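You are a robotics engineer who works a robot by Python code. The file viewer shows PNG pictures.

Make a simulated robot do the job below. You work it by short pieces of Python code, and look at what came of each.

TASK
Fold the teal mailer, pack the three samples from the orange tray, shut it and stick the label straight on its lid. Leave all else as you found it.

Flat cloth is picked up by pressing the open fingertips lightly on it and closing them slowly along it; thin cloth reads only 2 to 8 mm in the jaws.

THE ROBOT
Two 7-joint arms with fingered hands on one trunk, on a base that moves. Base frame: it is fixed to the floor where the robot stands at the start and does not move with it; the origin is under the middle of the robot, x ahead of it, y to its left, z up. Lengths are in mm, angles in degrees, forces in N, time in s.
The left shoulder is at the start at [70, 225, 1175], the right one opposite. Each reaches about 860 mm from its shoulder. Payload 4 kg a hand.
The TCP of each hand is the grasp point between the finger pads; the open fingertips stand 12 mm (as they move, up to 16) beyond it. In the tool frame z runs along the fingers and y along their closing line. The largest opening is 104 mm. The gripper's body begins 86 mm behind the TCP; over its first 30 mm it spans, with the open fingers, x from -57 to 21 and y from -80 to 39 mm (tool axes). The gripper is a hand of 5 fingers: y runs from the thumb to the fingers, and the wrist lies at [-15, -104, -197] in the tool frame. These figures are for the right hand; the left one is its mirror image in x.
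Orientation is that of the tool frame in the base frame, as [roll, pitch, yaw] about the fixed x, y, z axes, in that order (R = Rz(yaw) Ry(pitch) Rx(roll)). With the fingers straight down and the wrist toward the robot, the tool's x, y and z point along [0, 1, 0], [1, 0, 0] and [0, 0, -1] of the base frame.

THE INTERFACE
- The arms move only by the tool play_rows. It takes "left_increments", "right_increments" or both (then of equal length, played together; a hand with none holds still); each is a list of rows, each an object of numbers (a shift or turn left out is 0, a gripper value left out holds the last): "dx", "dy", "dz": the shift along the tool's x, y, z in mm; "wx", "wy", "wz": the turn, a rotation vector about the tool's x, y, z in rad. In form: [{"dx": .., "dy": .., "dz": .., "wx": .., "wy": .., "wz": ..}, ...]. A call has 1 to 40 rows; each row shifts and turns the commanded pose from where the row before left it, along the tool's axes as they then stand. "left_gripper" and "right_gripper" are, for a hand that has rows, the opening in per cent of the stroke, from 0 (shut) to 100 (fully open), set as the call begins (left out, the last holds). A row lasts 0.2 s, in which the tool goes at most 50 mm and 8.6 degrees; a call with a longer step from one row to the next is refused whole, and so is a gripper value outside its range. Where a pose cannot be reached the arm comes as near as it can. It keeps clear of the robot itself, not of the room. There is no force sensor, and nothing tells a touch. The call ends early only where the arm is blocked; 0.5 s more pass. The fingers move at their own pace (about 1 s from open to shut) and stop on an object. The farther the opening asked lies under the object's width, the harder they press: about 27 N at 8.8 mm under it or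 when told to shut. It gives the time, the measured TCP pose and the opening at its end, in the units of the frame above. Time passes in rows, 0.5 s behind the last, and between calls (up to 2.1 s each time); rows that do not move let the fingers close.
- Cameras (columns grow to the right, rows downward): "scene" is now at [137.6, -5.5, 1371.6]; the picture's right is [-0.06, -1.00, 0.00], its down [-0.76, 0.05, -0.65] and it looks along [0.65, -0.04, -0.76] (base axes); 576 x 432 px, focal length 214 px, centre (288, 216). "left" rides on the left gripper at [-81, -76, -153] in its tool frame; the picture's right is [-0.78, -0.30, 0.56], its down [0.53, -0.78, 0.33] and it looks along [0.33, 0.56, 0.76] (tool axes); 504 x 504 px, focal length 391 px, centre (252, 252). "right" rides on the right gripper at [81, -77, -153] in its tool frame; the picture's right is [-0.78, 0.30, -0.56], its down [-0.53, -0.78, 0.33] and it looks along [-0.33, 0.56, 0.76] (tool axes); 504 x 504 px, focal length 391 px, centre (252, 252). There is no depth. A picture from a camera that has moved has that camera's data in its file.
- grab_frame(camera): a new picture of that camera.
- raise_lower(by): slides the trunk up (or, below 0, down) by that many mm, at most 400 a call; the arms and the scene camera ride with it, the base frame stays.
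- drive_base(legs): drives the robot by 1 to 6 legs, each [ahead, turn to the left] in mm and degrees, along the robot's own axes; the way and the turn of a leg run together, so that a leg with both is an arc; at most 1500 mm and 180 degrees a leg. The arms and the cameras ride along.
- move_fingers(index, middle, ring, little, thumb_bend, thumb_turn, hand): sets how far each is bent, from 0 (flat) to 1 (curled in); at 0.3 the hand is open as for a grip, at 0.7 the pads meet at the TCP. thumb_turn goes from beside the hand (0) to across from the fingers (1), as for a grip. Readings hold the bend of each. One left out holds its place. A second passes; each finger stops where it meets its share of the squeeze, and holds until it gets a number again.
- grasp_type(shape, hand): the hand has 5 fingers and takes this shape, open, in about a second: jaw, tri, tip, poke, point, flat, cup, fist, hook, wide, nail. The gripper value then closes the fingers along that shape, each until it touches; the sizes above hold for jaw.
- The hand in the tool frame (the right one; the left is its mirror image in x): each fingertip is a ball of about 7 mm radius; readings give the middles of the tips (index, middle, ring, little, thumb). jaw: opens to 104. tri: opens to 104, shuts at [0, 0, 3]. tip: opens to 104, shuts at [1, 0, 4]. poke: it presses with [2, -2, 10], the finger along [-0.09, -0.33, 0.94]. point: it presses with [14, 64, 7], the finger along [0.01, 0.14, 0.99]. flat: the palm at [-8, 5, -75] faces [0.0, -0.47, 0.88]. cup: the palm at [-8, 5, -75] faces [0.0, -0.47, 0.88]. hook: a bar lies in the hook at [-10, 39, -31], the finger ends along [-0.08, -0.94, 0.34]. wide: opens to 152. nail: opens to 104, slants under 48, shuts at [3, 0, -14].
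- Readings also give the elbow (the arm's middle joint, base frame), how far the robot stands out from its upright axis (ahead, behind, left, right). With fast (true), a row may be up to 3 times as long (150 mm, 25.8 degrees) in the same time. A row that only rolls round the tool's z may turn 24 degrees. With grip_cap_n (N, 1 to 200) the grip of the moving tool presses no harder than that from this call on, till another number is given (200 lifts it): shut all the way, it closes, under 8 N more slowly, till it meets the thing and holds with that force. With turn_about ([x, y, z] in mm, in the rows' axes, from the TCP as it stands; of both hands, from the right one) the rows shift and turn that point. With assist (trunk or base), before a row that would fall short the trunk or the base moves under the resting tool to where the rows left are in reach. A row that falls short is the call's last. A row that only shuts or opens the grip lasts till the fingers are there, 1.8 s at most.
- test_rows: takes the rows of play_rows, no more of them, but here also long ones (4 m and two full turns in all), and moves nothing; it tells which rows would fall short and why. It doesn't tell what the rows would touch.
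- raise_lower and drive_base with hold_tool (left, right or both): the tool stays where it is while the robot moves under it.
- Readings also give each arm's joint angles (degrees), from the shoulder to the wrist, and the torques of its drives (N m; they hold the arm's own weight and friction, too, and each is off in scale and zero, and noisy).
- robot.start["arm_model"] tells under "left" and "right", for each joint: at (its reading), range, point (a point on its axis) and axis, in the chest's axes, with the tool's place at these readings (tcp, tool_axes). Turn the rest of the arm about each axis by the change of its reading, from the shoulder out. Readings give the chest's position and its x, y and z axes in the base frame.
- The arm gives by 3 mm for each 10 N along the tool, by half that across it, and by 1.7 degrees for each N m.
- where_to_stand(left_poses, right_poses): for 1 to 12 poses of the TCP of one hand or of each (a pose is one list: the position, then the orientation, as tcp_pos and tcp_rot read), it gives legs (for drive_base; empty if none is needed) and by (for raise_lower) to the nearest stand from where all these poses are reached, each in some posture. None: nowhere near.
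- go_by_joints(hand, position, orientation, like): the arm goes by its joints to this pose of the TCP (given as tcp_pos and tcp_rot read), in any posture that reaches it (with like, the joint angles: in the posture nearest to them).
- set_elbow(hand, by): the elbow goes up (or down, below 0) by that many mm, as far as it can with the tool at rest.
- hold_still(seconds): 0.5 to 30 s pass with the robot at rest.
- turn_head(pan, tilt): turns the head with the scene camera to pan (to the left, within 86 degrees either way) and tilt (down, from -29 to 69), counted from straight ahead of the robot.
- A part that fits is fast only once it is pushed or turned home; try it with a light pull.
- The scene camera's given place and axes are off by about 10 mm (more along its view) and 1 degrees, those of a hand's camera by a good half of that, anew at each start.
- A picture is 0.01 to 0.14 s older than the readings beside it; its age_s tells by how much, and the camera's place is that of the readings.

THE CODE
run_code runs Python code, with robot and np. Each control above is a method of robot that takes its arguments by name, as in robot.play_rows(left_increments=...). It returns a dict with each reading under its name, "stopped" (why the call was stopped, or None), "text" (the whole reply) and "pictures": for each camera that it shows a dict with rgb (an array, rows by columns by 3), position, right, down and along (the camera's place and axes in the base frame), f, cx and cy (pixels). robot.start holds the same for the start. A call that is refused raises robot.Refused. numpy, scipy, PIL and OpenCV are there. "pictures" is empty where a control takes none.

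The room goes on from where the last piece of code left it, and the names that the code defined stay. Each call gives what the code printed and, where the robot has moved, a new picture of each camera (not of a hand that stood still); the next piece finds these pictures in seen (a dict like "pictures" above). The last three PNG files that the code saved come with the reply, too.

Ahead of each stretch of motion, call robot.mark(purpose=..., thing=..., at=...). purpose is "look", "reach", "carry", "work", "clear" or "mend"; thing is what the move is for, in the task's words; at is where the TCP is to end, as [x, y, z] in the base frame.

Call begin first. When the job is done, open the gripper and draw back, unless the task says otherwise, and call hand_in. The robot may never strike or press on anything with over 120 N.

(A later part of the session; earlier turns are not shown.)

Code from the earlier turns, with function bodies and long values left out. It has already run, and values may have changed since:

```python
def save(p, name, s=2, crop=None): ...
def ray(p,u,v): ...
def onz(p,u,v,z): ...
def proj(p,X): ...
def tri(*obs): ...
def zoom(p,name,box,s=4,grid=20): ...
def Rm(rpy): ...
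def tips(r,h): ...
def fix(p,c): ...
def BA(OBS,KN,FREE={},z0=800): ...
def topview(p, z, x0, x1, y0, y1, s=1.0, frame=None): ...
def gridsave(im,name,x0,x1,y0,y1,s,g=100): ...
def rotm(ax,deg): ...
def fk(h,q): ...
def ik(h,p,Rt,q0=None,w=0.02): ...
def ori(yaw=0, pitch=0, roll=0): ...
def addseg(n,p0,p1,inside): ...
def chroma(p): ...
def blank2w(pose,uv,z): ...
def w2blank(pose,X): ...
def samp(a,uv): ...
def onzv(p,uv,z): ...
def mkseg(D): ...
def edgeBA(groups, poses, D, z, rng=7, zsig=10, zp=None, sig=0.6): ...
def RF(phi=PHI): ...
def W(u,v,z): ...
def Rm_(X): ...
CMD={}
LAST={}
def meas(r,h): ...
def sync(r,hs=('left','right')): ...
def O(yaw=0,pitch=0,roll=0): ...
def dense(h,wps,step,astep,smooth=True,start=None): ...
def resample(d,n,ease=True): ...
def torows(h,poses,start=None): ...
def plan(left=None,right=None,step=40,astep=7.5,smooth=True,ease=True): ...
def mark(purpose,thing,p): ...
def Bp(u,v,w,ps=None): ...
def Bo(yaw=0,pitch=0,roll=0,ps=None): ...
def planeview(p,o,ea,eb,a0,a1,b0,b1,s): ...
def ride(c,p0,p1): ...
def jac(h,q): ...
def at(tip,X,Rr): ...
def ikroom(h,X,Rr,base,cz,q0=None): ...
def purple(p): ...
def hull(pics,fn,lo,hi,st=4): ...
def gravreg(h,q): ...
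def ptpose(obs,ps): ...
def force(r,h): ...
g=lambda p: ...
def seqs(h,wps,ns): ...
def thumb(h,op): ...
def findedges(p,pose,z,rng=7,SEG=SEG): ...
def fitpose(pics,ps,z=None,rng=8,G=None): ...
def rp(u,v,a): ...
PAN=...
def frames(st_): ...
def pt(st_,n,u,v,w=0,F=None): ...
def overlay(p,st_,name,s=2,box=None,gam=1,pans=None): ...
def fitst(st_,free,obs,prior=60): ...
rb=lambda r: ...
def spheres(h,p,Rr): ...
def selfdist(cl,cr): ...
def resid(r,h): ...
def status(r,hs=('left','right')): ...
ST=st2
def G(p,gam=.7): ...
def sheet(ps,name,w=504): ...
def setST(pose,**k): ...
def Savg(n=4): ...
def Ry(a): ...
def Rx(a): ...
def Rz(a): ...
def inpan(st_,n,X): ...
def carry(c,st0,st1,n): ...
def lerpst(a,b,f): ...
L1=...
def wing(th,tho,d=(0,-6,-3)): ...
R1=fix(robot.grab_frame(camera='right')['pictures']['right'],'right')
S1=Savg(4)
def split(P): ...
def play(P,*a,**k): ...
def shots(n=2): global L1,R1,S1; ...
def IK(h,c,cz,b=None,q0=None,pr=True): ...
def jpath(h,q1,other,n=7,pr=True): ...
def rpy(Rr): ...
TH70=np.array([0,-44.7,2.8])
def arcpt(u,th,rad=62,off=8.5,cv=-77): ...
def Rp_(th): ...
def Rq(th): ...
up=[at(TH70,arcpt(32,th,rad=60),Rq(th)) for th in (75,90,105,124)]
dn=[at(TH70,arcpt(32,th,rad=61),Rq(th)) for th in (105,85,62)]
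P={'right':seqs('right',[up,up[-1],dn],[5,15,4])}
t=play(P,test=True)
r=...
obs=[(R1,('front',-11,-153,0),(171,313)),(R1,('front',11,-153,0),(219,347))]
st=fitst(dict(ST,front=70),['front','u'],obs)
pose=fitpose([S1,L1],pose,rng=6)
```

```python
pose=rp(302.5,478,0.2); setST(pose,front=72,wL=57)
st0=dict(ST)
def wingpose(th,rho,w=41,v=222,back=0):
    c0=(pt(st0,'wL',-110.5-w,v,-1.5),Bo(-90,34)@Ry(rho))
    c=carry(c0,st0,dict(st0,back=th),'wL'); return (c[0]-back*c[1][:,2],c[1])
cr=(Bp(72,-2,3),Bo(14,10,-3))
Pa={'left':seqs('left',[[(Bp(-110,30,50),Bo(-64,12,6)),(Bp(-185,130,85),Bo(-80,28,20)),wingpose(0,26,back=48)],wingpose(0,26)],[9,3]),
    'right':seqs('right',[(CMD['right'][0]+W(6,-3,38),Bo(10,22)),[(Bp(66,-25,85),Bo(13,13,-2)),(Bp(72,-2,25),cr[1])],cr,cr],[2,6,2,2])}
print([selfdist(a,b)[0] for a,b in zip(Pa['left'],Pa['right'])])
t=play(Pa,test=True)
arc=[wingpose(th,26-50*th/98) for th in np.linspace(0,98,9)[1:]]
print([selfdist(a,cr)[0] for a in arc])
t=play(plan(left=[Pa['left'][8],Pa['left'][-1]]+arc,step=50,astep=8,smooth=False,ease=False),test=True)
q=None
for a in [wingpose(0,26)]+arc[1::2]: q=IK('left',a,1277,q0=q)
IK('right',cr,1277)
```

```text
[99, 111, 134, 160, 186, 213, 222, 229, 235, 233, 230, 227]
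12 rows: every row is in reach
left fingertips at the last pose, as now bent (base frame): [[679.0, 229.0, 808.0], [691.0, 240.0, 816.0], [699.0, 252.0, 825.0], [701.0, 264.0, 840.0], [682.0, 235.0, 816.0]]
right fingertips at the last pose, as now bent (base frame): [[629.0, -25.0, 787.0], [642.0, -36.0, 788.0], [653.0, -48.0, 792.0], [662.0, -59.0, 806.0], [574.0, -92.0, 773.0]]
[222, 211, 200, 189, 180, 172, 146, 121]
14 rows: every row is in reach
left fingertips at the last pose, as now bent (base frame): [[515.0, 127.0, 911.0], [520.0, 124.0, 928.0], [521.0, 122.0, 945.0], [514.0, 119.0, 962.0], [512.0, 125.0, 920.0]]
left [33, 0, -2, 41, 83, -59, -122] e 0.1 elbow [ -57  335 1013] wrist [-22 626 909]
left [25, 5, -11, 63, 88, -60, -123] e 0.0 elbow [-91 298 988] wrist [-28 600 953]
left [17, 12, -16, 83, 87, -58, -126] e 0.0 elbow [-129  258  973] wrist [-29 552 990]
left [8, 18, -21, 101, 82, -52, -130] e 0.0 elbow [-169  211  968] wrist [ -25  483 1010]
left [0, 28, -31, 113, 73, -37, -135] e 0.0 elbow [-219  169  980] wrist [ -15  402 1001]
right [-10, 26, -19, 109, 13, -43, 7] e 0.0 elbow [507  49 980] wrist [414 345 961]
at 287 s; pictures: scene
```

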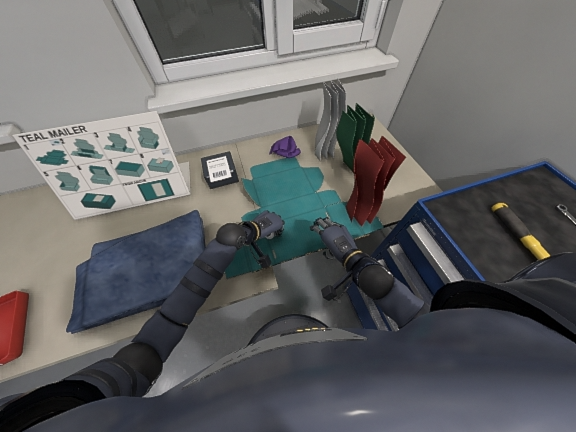

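```python
cr=(Bp(52,0,3),Bo(5,10,-3))
Pa={'left':seqs('left',[(Bp(-92,22,35),Bo(-62,11,5)),[(Bp(-130,60,70),Bo(-68,16,9)),(Bp(-185,130,85),Bo(-80,28,20)),wingpose(0,26,back=48)],wingpose(0,26)],[2,8,3]),
    'right':seqs('right',[(CMD['right'][0]+W(6,-3,38),Bo(8,22)),[(Bp(48,-25,85),Bo(6,13,-2)),(Bp(52,0,25),cr[1])],cr,cr],[2,6,2,3])}
print([selfdist(a,b)[0] for a,b in zip(Pa['left'],Pa['right'])])
mark('reach','back wall of the mailer, by the lid wing',wingpose(0,26)[0])
r=play({h:Pa[h][:2] for h in Pa},quiet=True)
r=play({h:Pa[h][2:] for h in Pa},lg=45,rg=0)
shots(); pose=fitpose([S1,L1],pose,rng=6); setST(pose); print(inpan(ST,'wL',tips(r,'left')).round(1)); overlay(L1,ST,'a.png',2,gam=.7)
```

```text
[95, 100, 103, 122, 140, 168, 196, 205, 215, 221, 219, 216, 214]
t 292.5 stopped None chest z 1277.4 tilt [-0.0024 -0.0008]
  left room [166.7 699.  814.4] err [-0.9 -0.5 -0.2] aerr [ 0.1  0.2 -0.3] F [-0.5 -0.8  0. ] open 46.4 elbow [ -97  348 1024] q [36, 8, -27, 40, 108, -50, -124]
  right room [353.1 480.3 793.1] err [-1.4  2.1  9.1] aerr [0.5 0.2 0. ] F [ 0.1 -1.3 16. ] open 2.9 elbow [492  58 974] q [-9, 24, -24, 111, -3, -49, 25]
pose room [303.2 484.8] rel 0.73 n [77, 17] rms 0.71
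[[-145.6  212.2   28.7]
 [-152.1  226.9   30.1]
 [-163.7  240.9   29.4]
 [-180.6  247.8   31.8]
 [-147.9  218.7  -31.7]]
at 293 s; pictures: scene, right, left, a.png
```

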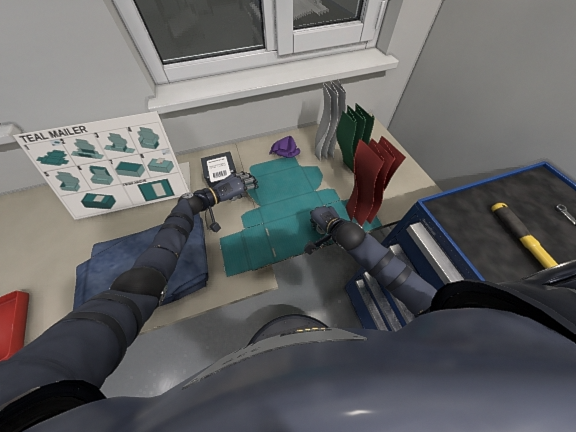

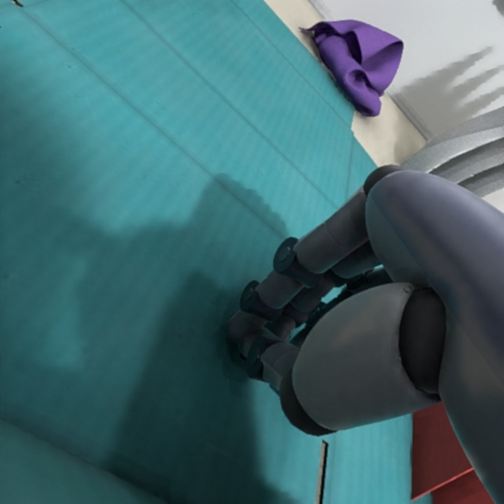

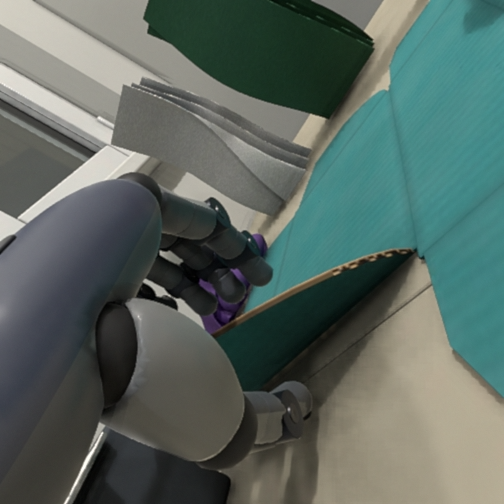

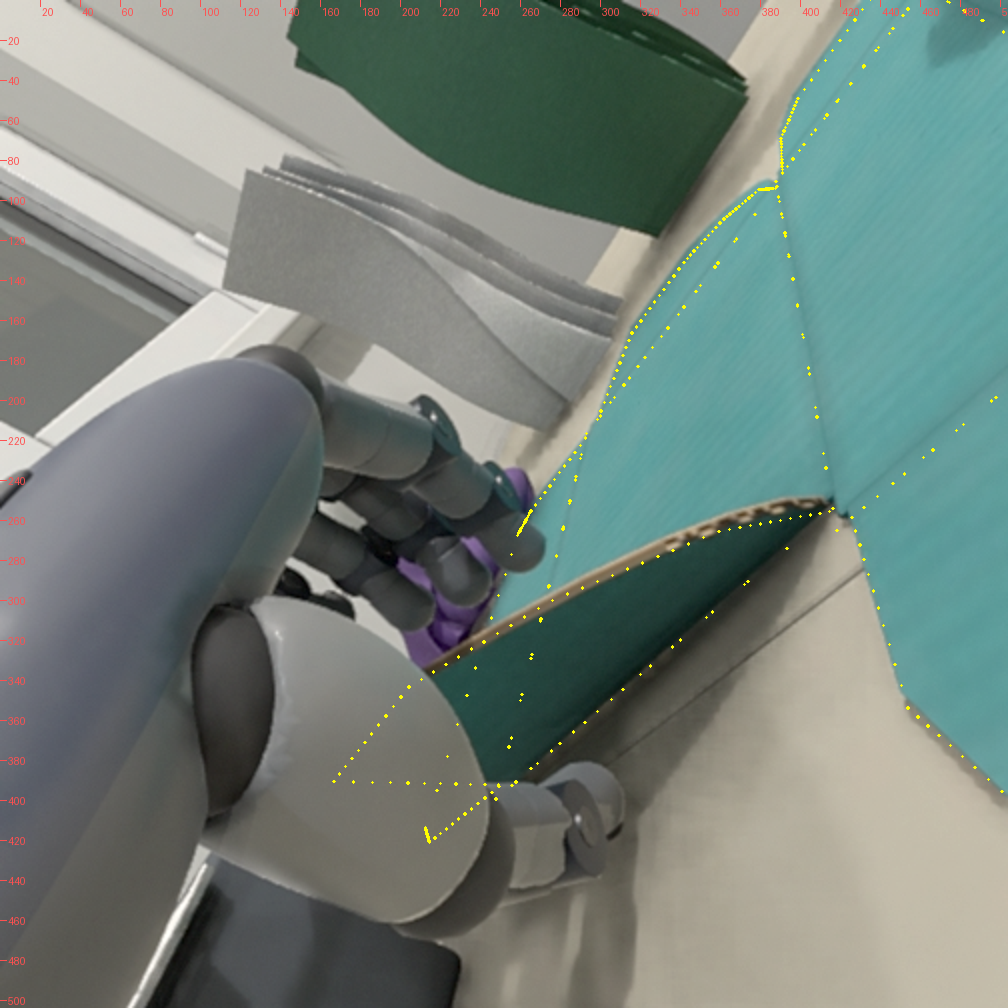

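```python
import inspect
shots()
overlay(S1,ST,'a.png',s=3,box=(130,80,470,340))
overlay(L1,ST,'b.png',s=2,gam=.7)
overlay(R1,ST,'c.png',s=2,gam=.7)
r=LAST['r']; status(r)
print(PAN)
print(tips(r,'left'))
print([inpan(ST,'wL',t).round(1) for t in tips(r,'left')])
```

```text
t 292.5 stopped None chest z 1277.4 tilt [-0.0024 -0.0008]
  left room [166.7 699.  814.4] err [-0.9 -0.5 -0.2] aerr [ 0.1  0.2 -0.3] F [-0.5 -0.8  0. ] open 46.4 elbow [ -97  348 1024] q [36, 8, -27, 40, 108, -50, -124]
  right room [353.1 480.3 793.1] err [-1.4  2.1  9.1] aerr [0.5 0.2 0. ] F [ 0.1 -1.3 16. ] open 2.9 elbow [492  58 974] q [-9, 24, -24, 111, -3, -49, 25]
{'base': (None, None, None, [(-121.0, -77.0), (121.0, -77.0), (121.0, 77.0), (-121.0, 77.0)]), 'front': ('base', (0, -77.0), (-1, 0), [(-117.5, -77.0), (117.5, -77.0), (117.5, -153), (-117.5, -153)]), 'back': ('base', (0, 77.0), (1, 0), [(-117.5, 77.0), (117.5, 77.0), (117.5, 156), (-117.5, 156)]), 'lid': ('back', (0, 156), (1, 0), [(-110.5, 156), (110.5, 156), (110.5, 308), (-110.5, 308)]), 'tuck': ('lid', (0, 308), (1, 0), [(-106, 308), (106, 308), (103, 368), (92, 380), (-92, 380), (-103, 368)]), 'eFL': ('front', (-117.5, 0), (0, 1), [(-117.5, -80), (-186, -80), (-190, -84), (-190, -135), (-165, -148), (-117.5, -151.5)]), 'eBL': ('back', (-117.5, 0), (0, 1), [(-117.5, 80), (-186, 80), (-190, 84), (-190, 135), (-165, 149), (-117.5, 152)]), 'oL': ('base', (-121.0, 0), (0, 1), [(-121.0, -77), (-199, -77), (-199, 77), (-121.0, 77)]), 'tL': ('oL', (-199, 0), (0, 1), [(-199, -73.7), (-206, -73.5), (-206, 73.5), (-199, 73.7)]), 'iL': ('tL', (-206, 0), (0, 1), [(-206, -73.5), (-280, -70.6), (-280, 70.6), (-206, 73.5)]), 'wL': ('lid', (-110.5, 0), (0, 1), [(-110.5, 157), (-135, 166), (-160, 191), (-177, 225), (-177, 275), (-110.5, 297)]),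 'eFR': ('front', (117.5, 0), (0, -1), [(117.5, -80), (186, -80), (190, -84), (190, -135), (165, -148), (117.5, -151.5)]), 'eBR': ('back', (117.5, 0), (0, -1), [(117.5, 80), (186, 80), (190, 84), (190, 135), (165, 149), (117.5, 152)]), 'oR': ('base', (121.0, 0), (0, -1), [(121.0, -77), (199, -77), (199, 77), (121.0, 77)]), 'tR': ('oR', (199, 0), (0, -1), [(199, -73.7), (206, -73.5), (206, 73.5), (199, 73.7)]), 'iR': ('tR', (206, 0), (0, -1), [(206, -73.5), (280, -70.6), (280, 70.6), (206, 73.5)]), 'wR': ('lid', (110.5, 0), (0, -1), [(110.5, 157), (135, 166), (160, 191), (177, 225), (177, 275), (110.5, 297)])}
[[691.83118937 208.11540117 826.04487662]
 [702.84701599 218.15195635 832.29540652]
 [710.78762125 231.54057833 841.63893849]
 [712.64671953 241.39456767 857.11448848]
 [668.85035705 255.19013571 795.08505244]]
[array([-145.6,  212.2,   28.7]), array([-152.1,  226.9,   30.1]), array([-163.7,  240.9,   29.4]), array([-180.6,  247.8,   31.8]), array([-147.9,  218.7,  -31.7])]
at 293 s; pictures: a.png, b.png, c.png
```

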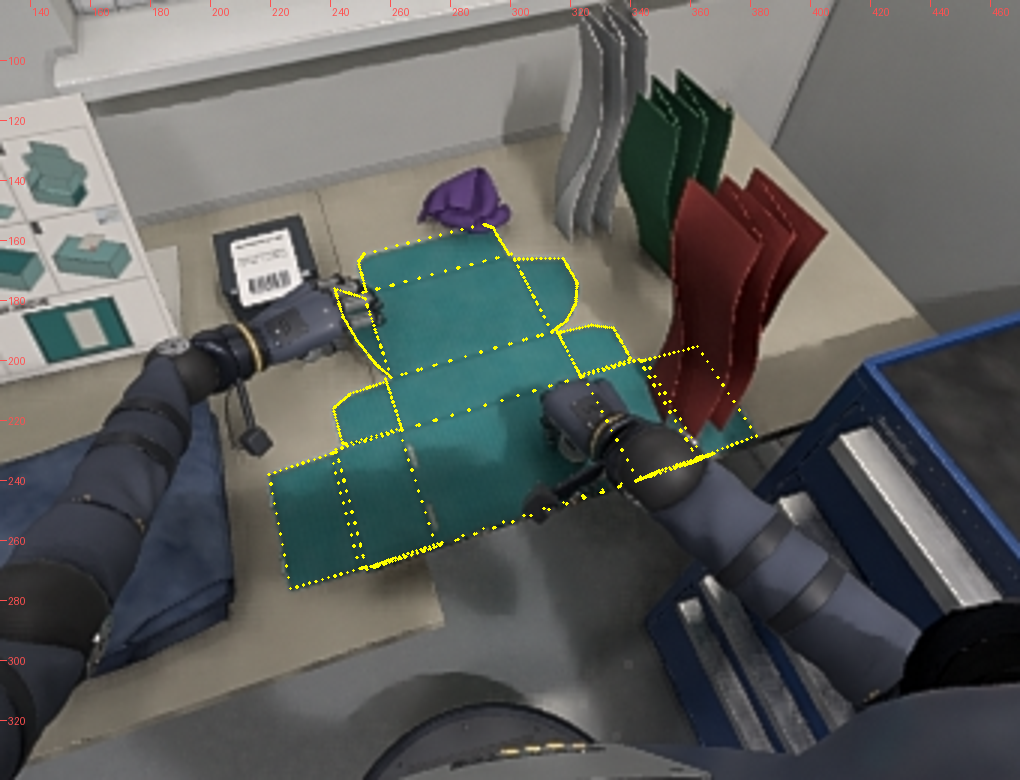

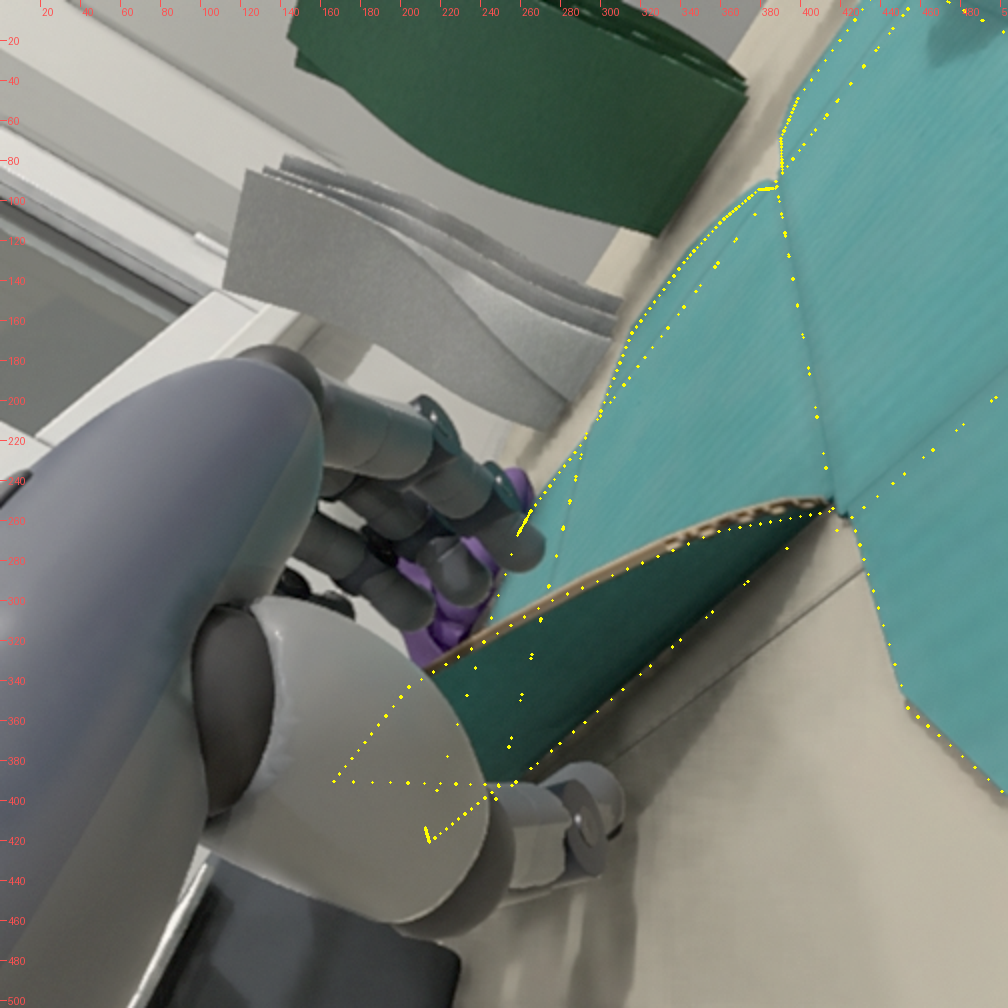

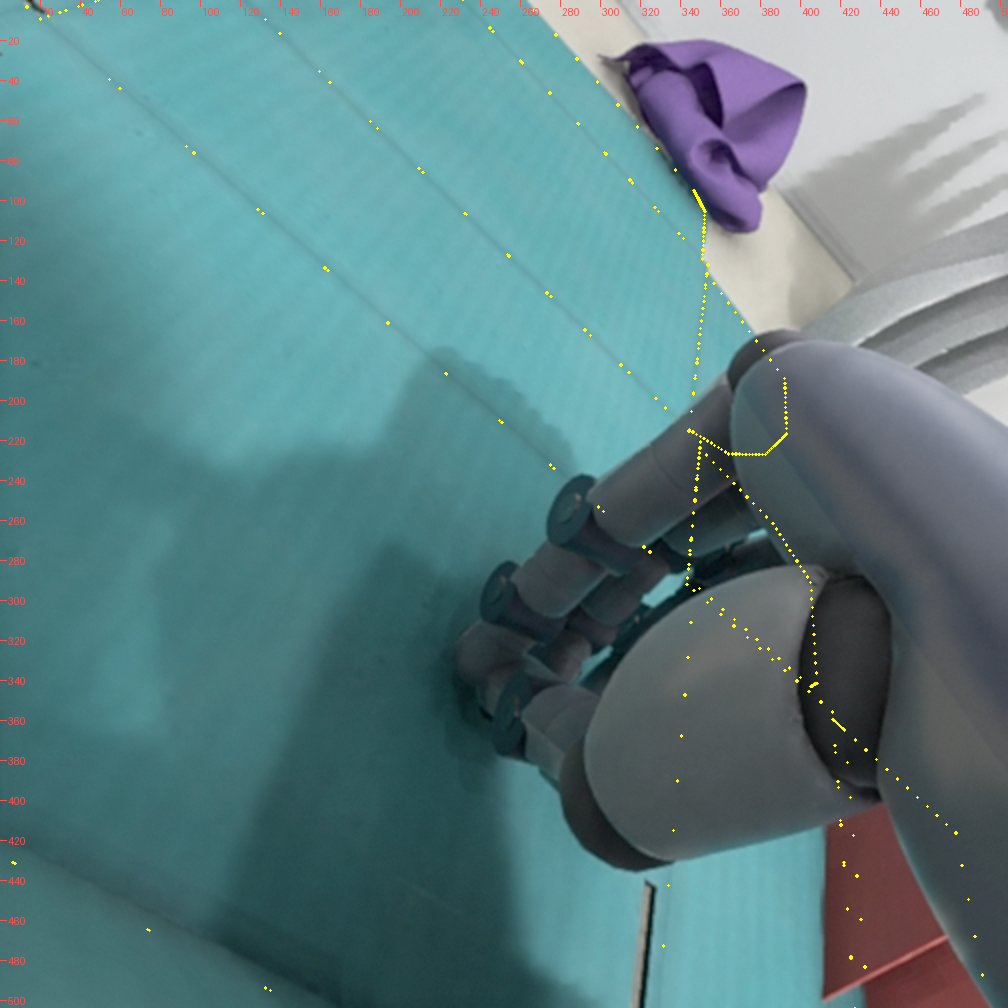

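```python
st0=dict(ST)
cl0=CMD['left']
def wp(th,rho):
    c=carry((cl0[0],cl0[1]@Ry(rho)),st0,dict(st0,back=th),'wL'); return c
ths=np.linspace(0,98,15)[1:]
wps=[wp(t,-50*t/98) for t in ths]
for t,c in zip(ths,wps): print(round(t),Rm_(c[0]).round(),selfdist(c,CMD['right']))
P=plan(left=wps)
print(len(P['left']))
play(P,test=True)
```

```text
7 [168. 694. 831.] (211, 'idxPIP', 'idxPIP')
14 [168. 687. 847.] (205, 'idxPIP', 'idxMCP')
21 [168. 678. 862.] (199, 'idxPIP', 'idxMCP')
28 [168. 667. 876.] (192, 'idxPIP', 'idxMCP')
35 [168. 655. 888.] (185, 'idxPIP', 'idxMCP')
42 [168. 641. 899.] (179, 'idxPIP', 'idxMCP')
49 [169. 626. 908.] (172, 'idxPIP', 'idxMCP')
56 [169. 610. 915.] (166, 'idxPIP', 'idxMCP')
63 [169. 593. 921.] (160, 'idxMCP', 'cam')
70 [169. 576. 924.] (144, 'idxMCP', 'cam')
77 [169. 559. 924.] (129, 'idxMCP', 'cam')
84 [170. 541. 923.] (115, 'idxMCP', 'cam')
91 [170. 524. 920.] (102, 'idxMCP', 'cam')
98 [170. 507. 914.] (87, 'ringPIP', 'cam')
10
10 rows: every row is in reach
left fingertips at the last pose, as now bent (base frame): [[521.0, 101.0, 903.0], [526.0, 98.0, 919.0], [527.0, 97.0, 936.0], [520.0, 94.0, 953.0], [522.0, 161.0, 914.0]]
at 293 s; pictures: scene
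```

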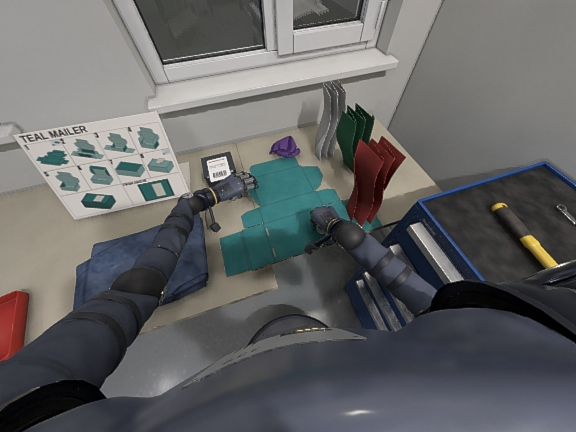

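```python
cr0=CMD['right']
for rho1 in (-50,-60,-70):
    ths=np.linspace(0,122,16)[1:]
    wps=[wp(t,rho1*t/122) for t in ths]
    cr1=(Bp(52,0,5),Bo(5,26,-3))
    print(rho1,[selfdist(c,cr1)[0] for c in wps], 'wrist',Rm_(wps[-1][0]+wps[-1][1]@[15,-104,-197]).round(),'cam',Rm_(wps[-1][0]+wps[-1][1]@[-81,-76,-153]).round(), 'tcp',Rm_(wps[-1][0]).round())
    P=plan(left=wps,right=[cr1])
    r=play(P,test=True,quiet=True)
    st=dict(st0,back=122)
    # clearance of right hand spheres from lid plane
    print(min((round(inpan(st,'back',a)[2]-ra),na) for a,ra,na in spheres('right',*cr1)))
```

```text
-50 [211, 206, 201, 195, 187, 178, 170, 162, 155, 147, 130, 115, 99, 81, 67] wrist [-10. 332. 917.] cam [ 12. 376. 819.] tcp [171. 458. 881.]
13 rows: left hand would fall short: row 12, 13 (row 12: joint 7 at its end (1 is at the shoulder); short by 24.0 mm and 7.0 degrees; another posture of the arm reaches the last pose; with assist the robot looks for a place from which the rows are in reach)
left fingertips at the last pose, as now bent (base frame): [[483.0, 76.0, 865.0], [483.0, 70.0, 881.0], [478.0, 65.0, 897.0], [466.0, 58.0, 909.0], [478.0, 132.0, 889.0]]
right fingertips at the last pose, as now bent (base frame): [[597.0, -35.0, 783.0], [609.0, -46.0, 783.0], [620.0, -58.0, 787.0], [649.0, -54.0, 814.0], [597.0, -46.0, 783.0]]
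(2, 'ringPIP')
-60 [212, 207, 202, 196, 189, 180, 171, 163, 156, 151, 133, 116, 101, 82, 66] wrist [  1. 330. 950.] cam [ 13. 360. 845.] tcp [171. 458. 881.]
12 rows: every row is in reach
left fingertips at the last pose, as now bent (base frame): [[482.0, 76.0, 864.0], [485.0, 70.0, 880.0], [483.0, 65.0, 897.0], [473.0, 58.0, 911.0], [478.0, 132.0, 889.0]]
right fingertips at the last pose, as now bent (base frame): [[597.0, -35.0, 783.0], [609.0, -46.0, 784.0], [621.0, -58.0, 788.0], [649.0, -53.0, 814.0], [598.0, -46.0, 783.0]]
(2, 'ringPIP')
-70 [212, 207, 202, 197, 190, 181, 173, 165, 158, 152, 136, 118, 102, 83, 66] wrist [ 14. 334. 981.] cam [ 17. 349. 873.] tcp [171. 458. 881.]
12 rows: every row is in reach
left fingertips at the last pose, as now bent (base frame): [[481.0, 77.0, 864.0], [486.0, 71.0, 879.0], [487.0, 66.0, 896.0], [480.0, 59.0, 911.0], [478.0, 133.0, 888.0]]
right fingertips at the last pose, as now bent (base frame): [[597.0, -35.0, 783.0], [609.0, -46.0, 784.0], [621.0, -58.0, 788.0], [649.0, -53.0, 814.0], [598.0, -46.0, 783.0]]
(2, 'ringPIP')
at 293 s; pictures: scene
```

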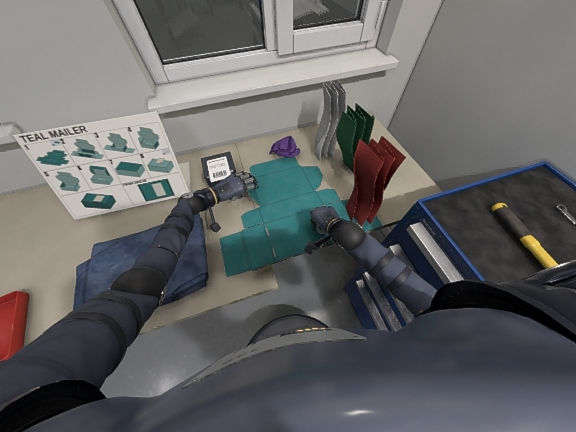

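```python
ths=np.linspace(0,119,16)[1:]
wps=[wp(t,-60*t/119) for t in ths]
mark('work','back wall of the teal mailer',wps[-1][0])
r=play({'left':[CMD['left']]},lg=0,grip_cap_n=10)
print([inpan(ST,'wL',t).round(1) for t in tips(r,'left')])
assert r['left_opening']<9
cr1=(Bp(52,0,3.5),Bo(5,16,-3))
P={'left':seqs('left',[wps],[16]),'right':seqs('right',[cr1,cr1],[8,8])}
r=play(P)
shots()
overlay(S1,dict(ST,back=119),'a.png',s=3,box=(130,80,470,340))
overlay(L1,dict(ST,back=119),'b.png',s=2,gam=.7)
```

```text
t 295.9 stopped None chest z 1277.3 tilt [-0.0021  0.0003]
  left room [166.3 699.  814.3] err [-1.3 -0.5 -0.3] aerr [ 0.3  0.2 -0.3] F [-0.9 -1.5  0. ] open 1.6 elbow [ -94  349 1023] q [36, 8, -27, 40, 108, -50, -124]
[array([-144.9,  212.4,    3.4]), array([-152.9,  227.1,    4. ]), array([-162.6,  240.2,    2.5]), array([-180.1,  248. ,    2.4]), array([-149.4,  216.8,  -10.9])]
t 299.6 stopped None chest z 1278.3 tilt [-0.0026 -0.0008]
  left room [172.3 459.4 890.1] err [ 1.6 -3.7  3.4] aerr [ 0.7 -0.2 -0.2] F [ 0.  -0.7  3.5] open 0.1 elbow [-234  135  985] q [-7, 30, -39, 114, 57, -21, -139]
  right room [352.7 486.4 791.9] err [-2.4  1.   7.4] aerr [0.7 0.7 0.3] F [-3.7  0.3 12.7] open 0.0 elbow [491  42 974] q [-11, 24, -23, 110, -6, -40, 27]
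at 300 s; pictures: scene, right, left, a.png, b.png
```

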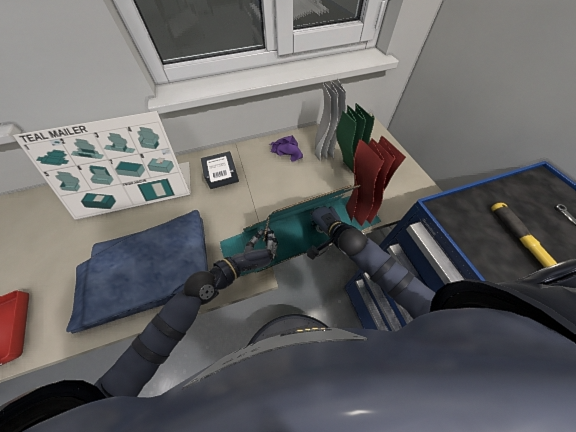

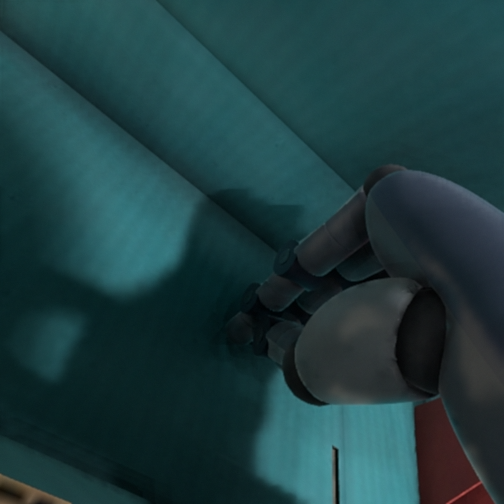

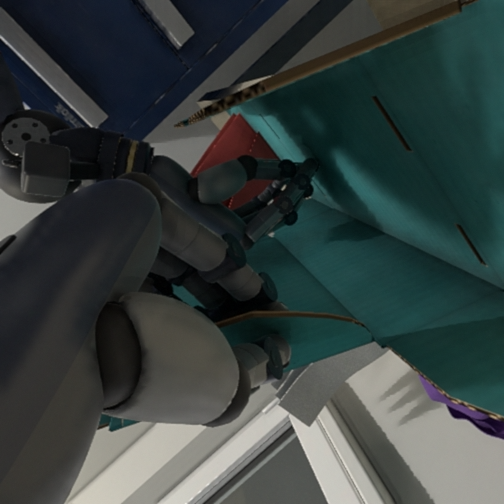

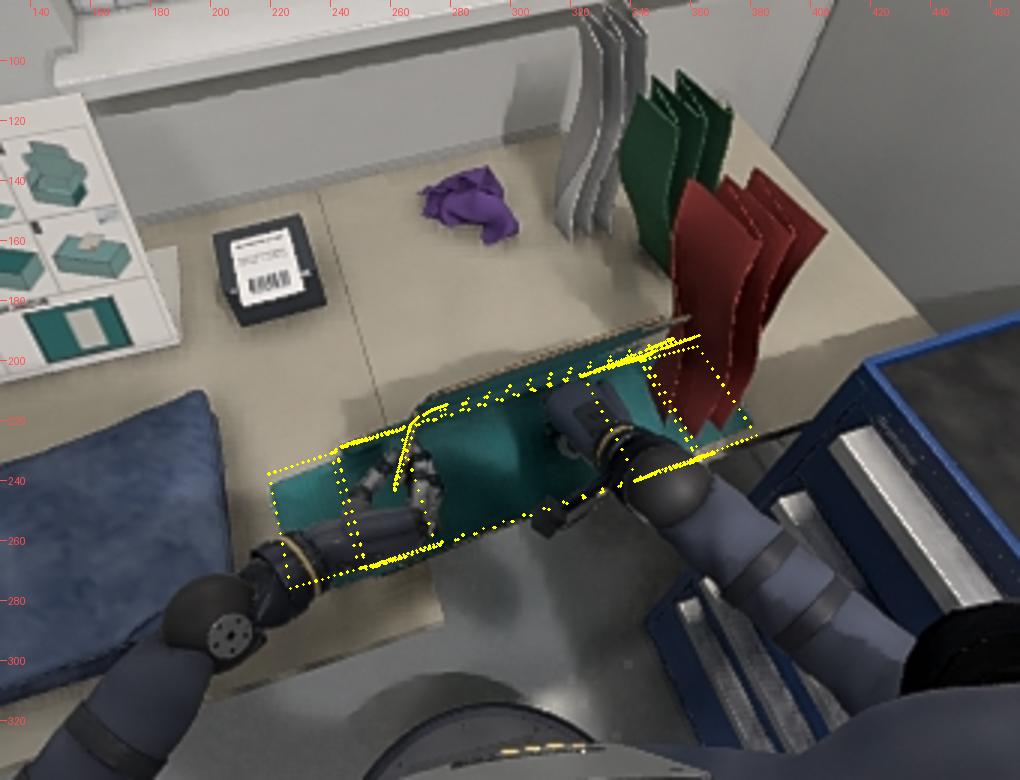

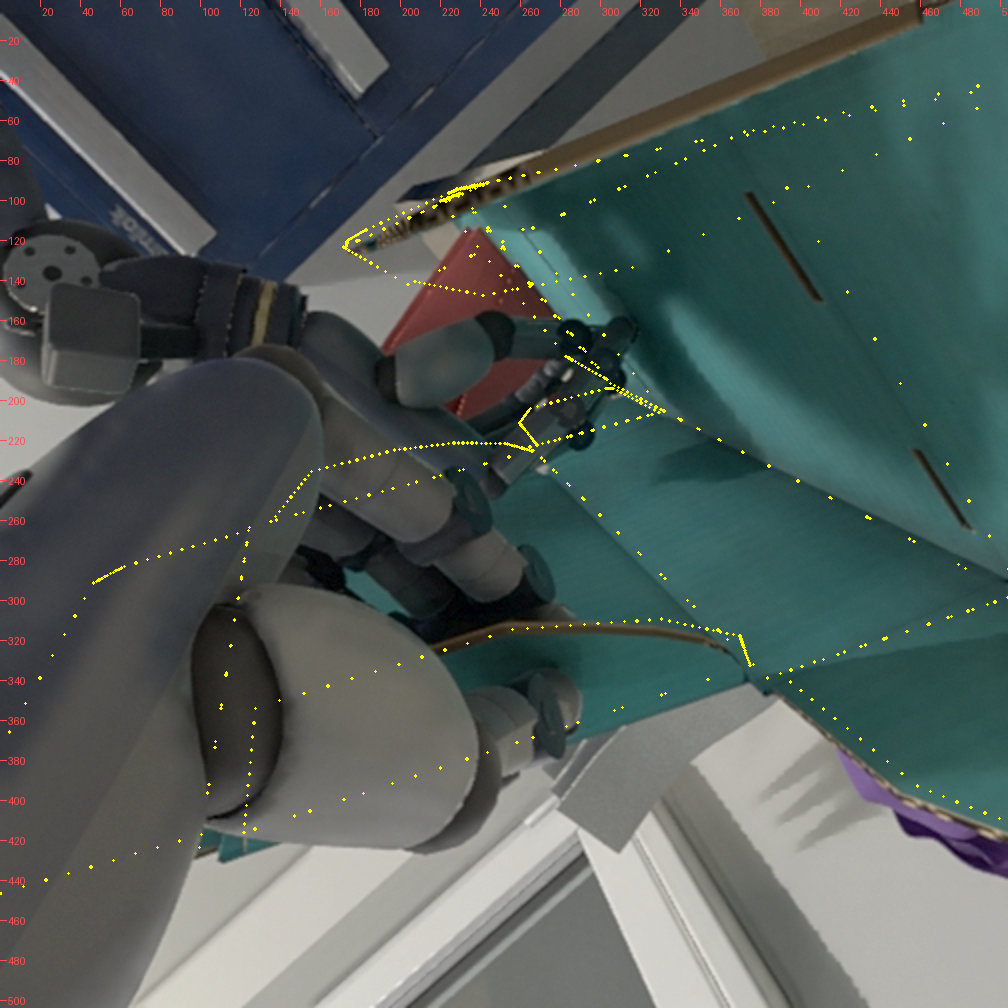

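```python
zoom(G(L1,.7),'a.png',(250,0,504,340),3.5)
zoom(G(S1,.8),'b.png',(200,120,400,290),5)
zoom(G(R1,.6),'c.png',(0,0,504,504),2)
```

```text
at 300 s; pictures: a.png, b.png, c.png
```

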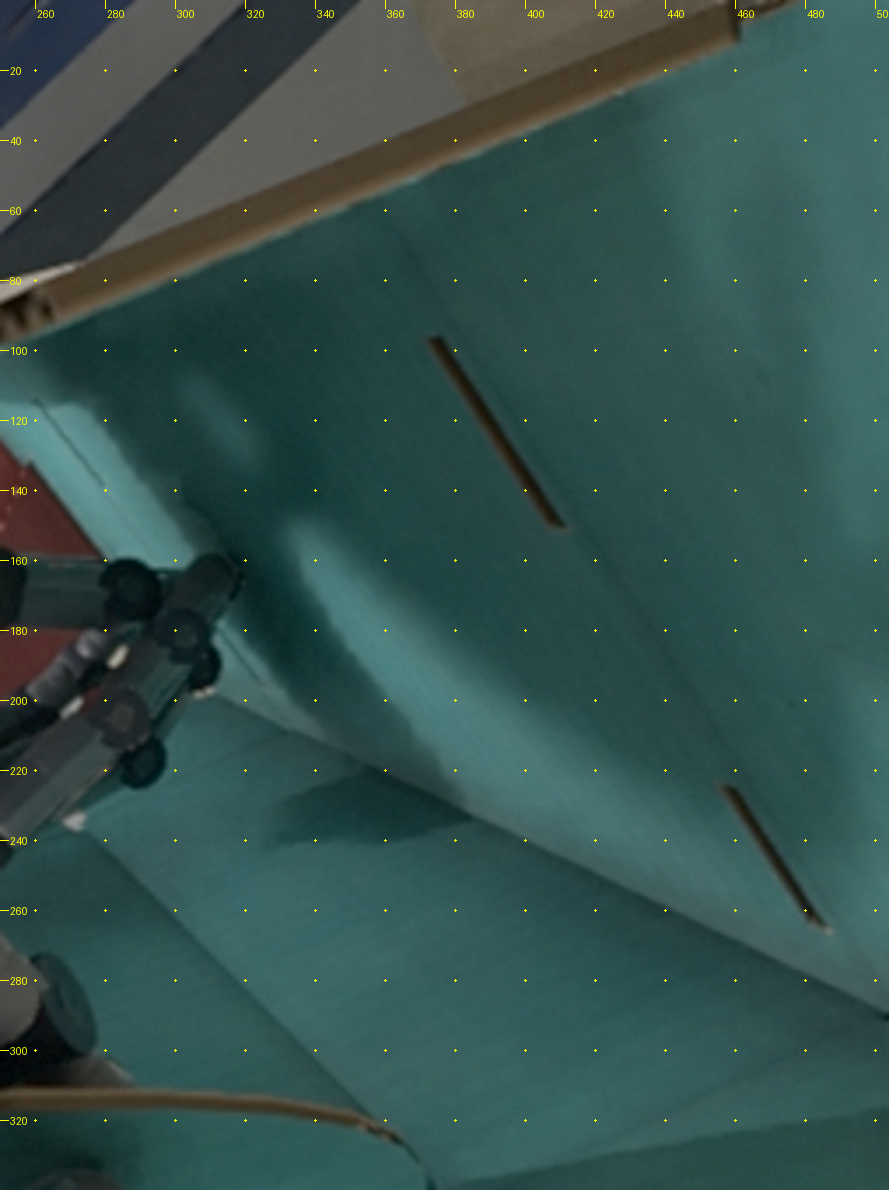

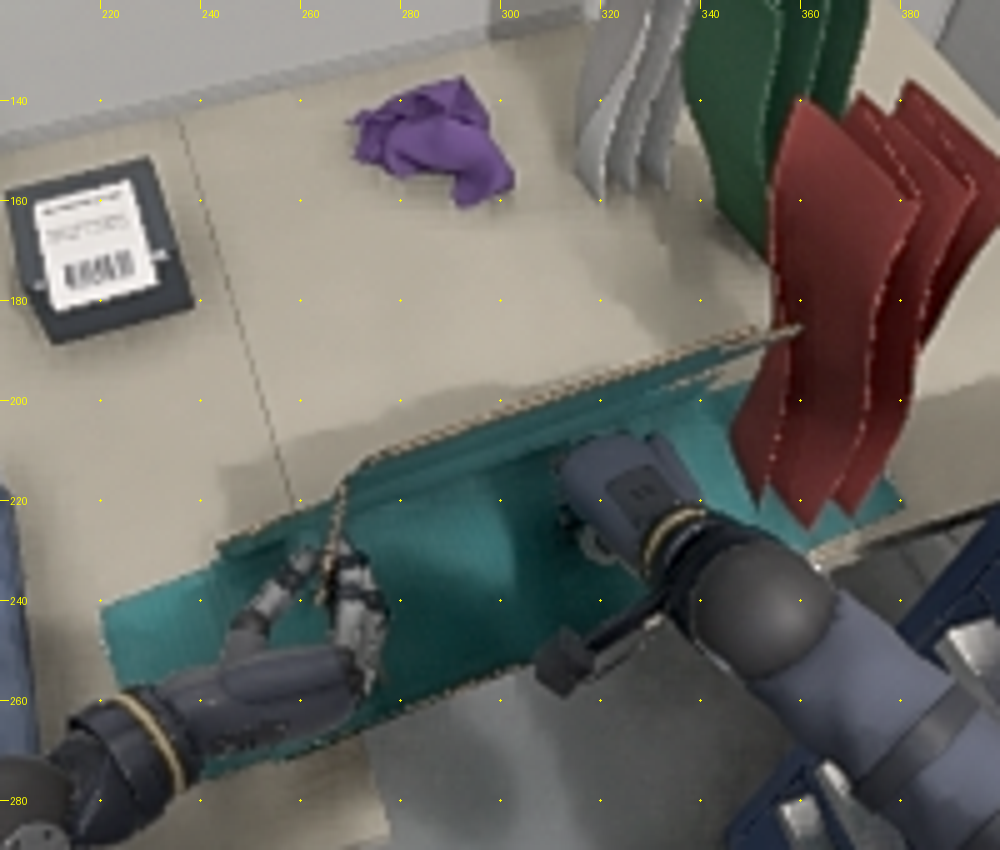

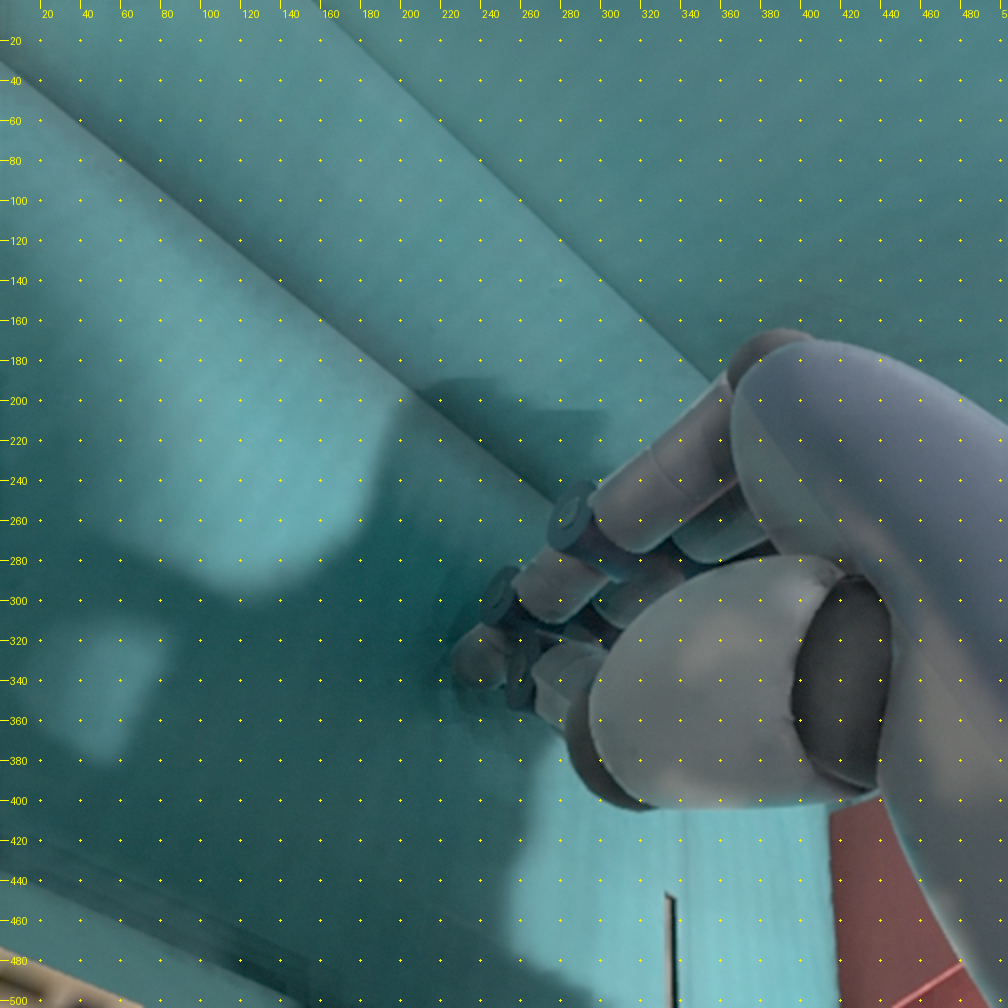

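```python
obs=[(L1,('base',-115.3,-55.5),(374,96.5)),(L1,('base',-115.3,-24.5),(410.5,151)),(L1,('base',-115.3,24.5),(457.5,224.5)),(L1,('base',-115.3,55.5),(485.5,265.5)),
(L1,('base',115.3,-55.5),(260,114)),(L1,('base',115.3,-24.5),(279.5,138.5)),
(L1,('lid',-110.5,156),(374,338)),(L1,('back',117.5,156),(273,236)),
(R1,('base',115.3,-24.5),(335,447)),
(S1,('iL',-280,70.6),(220,241.5)),(S1,('iR',280,-70.6),(381,221)),(S1,('wR',177,275),(360,185.5)),(S1,('tuck',-92,380),(272,213))]
s1=fitst(dict(ST,back=115),['u','v','a','back','lid','rol','z'],obs)
overlay(L1,s1,'b.png',s=2,gam=.7);overlay(R1,s1,'c.png',s=2,gam=.7);overlay(S1,s1,'a.png',s=5,box=(200,120,400,290))
print(Rm_(onz(S1,288,149,790)))
```

```text
{'u': 303.9, 'v': 483.9, 'a': 4.7, 'back': 113.0, 'lid': 5.9, 'rol': 0.6, 'z': 0.9} res [ 0.8 -0.5 -0.1 -0.5  1.4  0.3  0.1  0.2  2.5  1.1  2.3  1.  -4.8  1.4
 -1.4 -0.7  1.9  1.1 -0.7  1.4 -0.7 -0.1  0.9  0.7 10.3 -1. ]
[385.63159724 895.92544115 790.        ]
at 300 s; pictures: b.png, c.png, a.png
```

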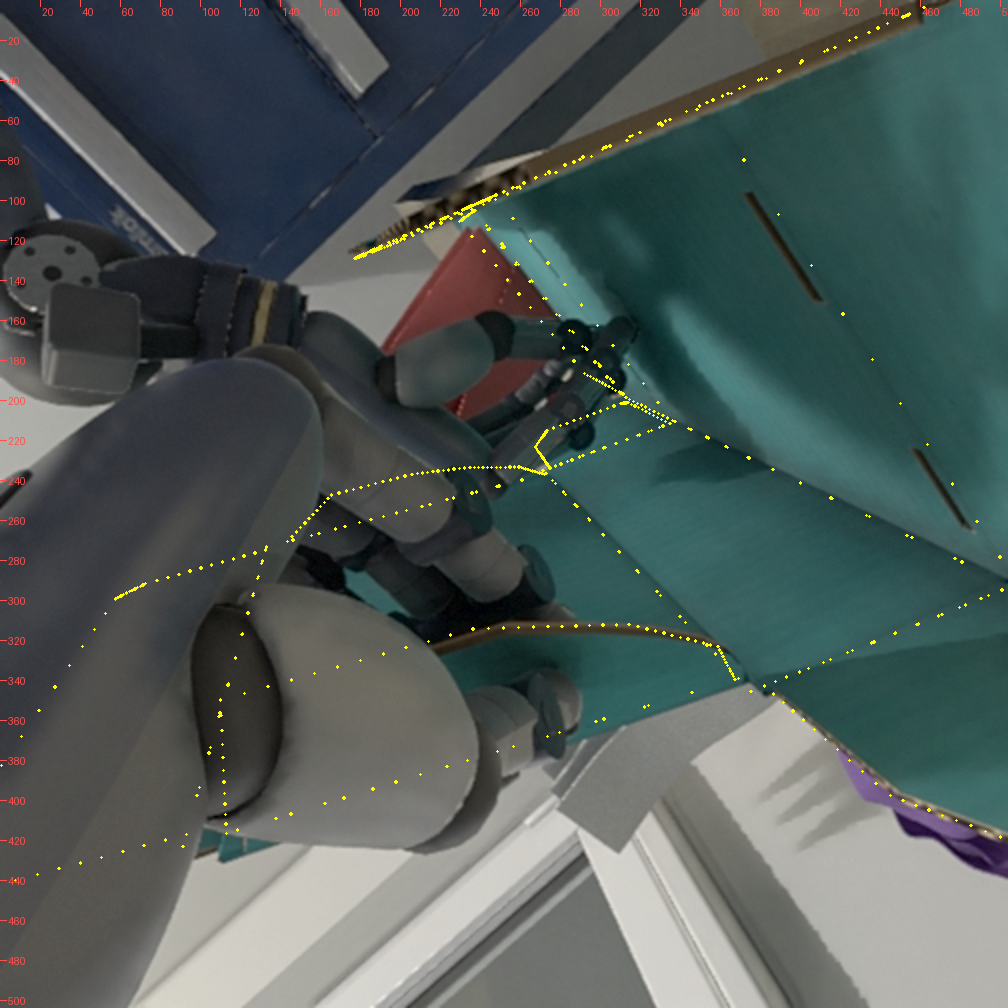

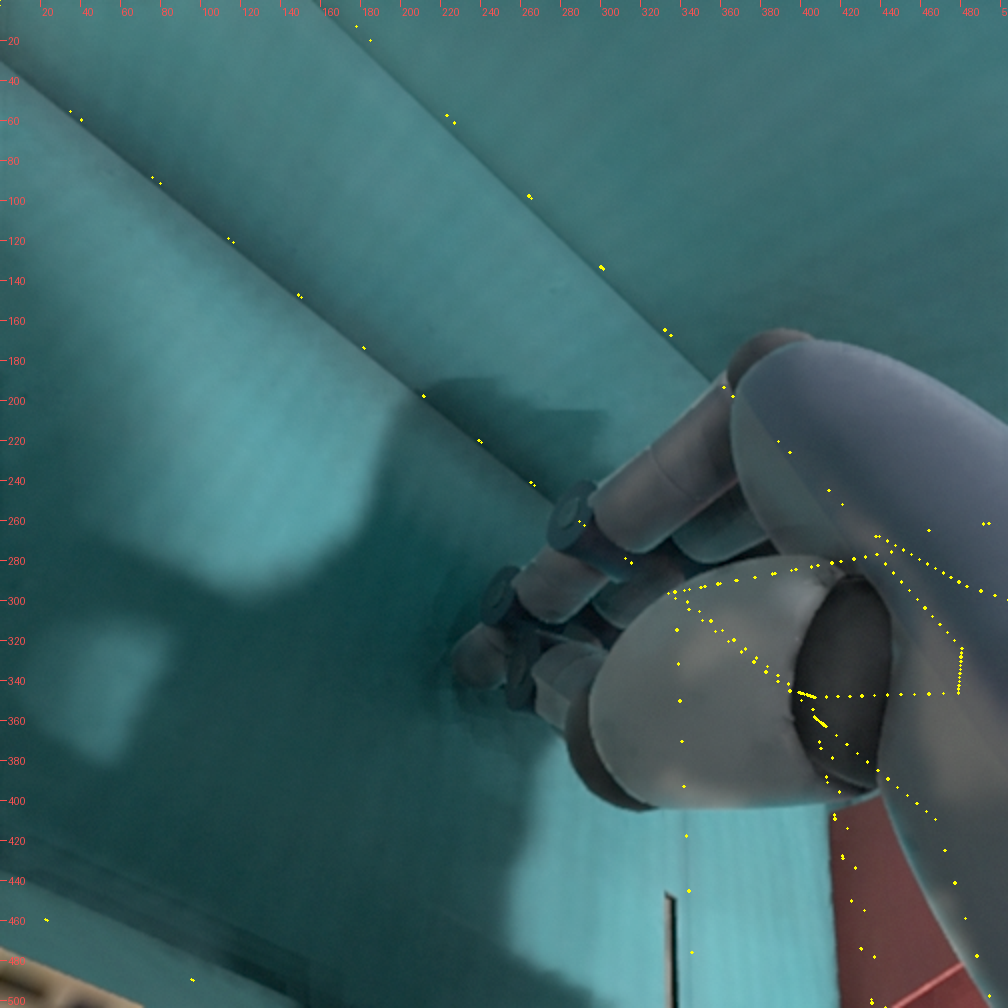

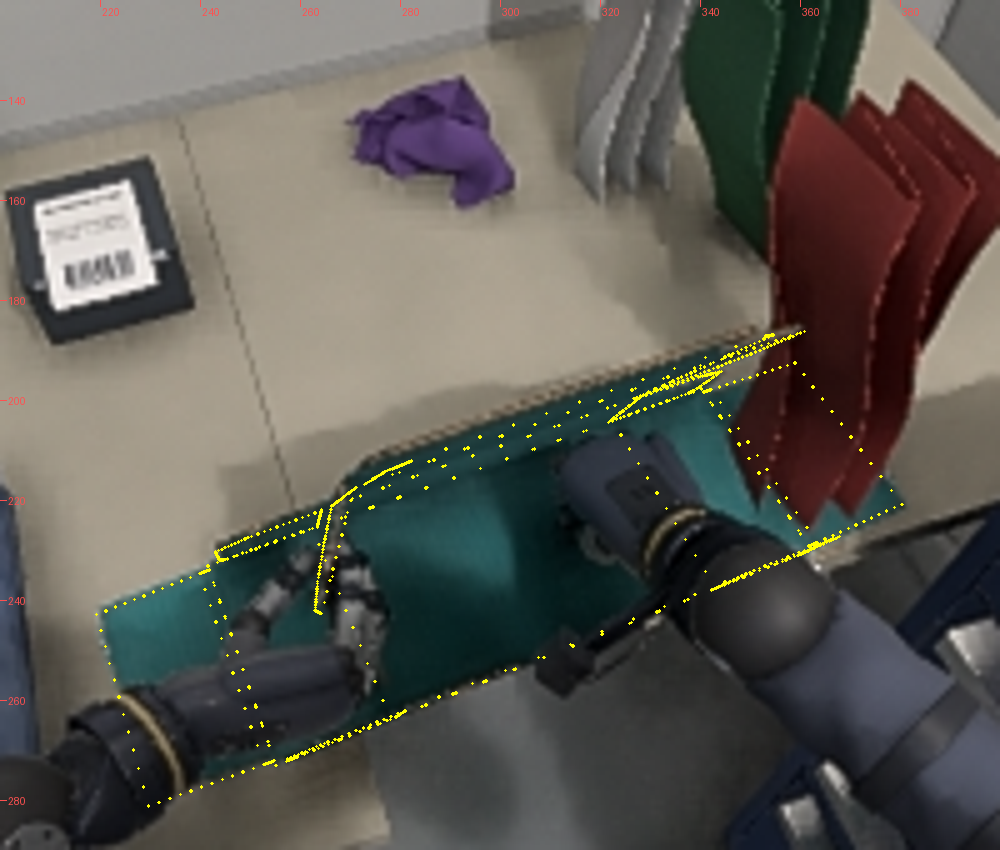

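```python
from matplotlib.path import Path as _MP
```

```text
Traceback (most recent call last):
  File "code160", line 1, in <module>
    from matplotlib.path import Path as _MP
ModuleNotFoundError: No module named 'matplotlib'
at 300 s; pictures: none, as the robot has not moved
```

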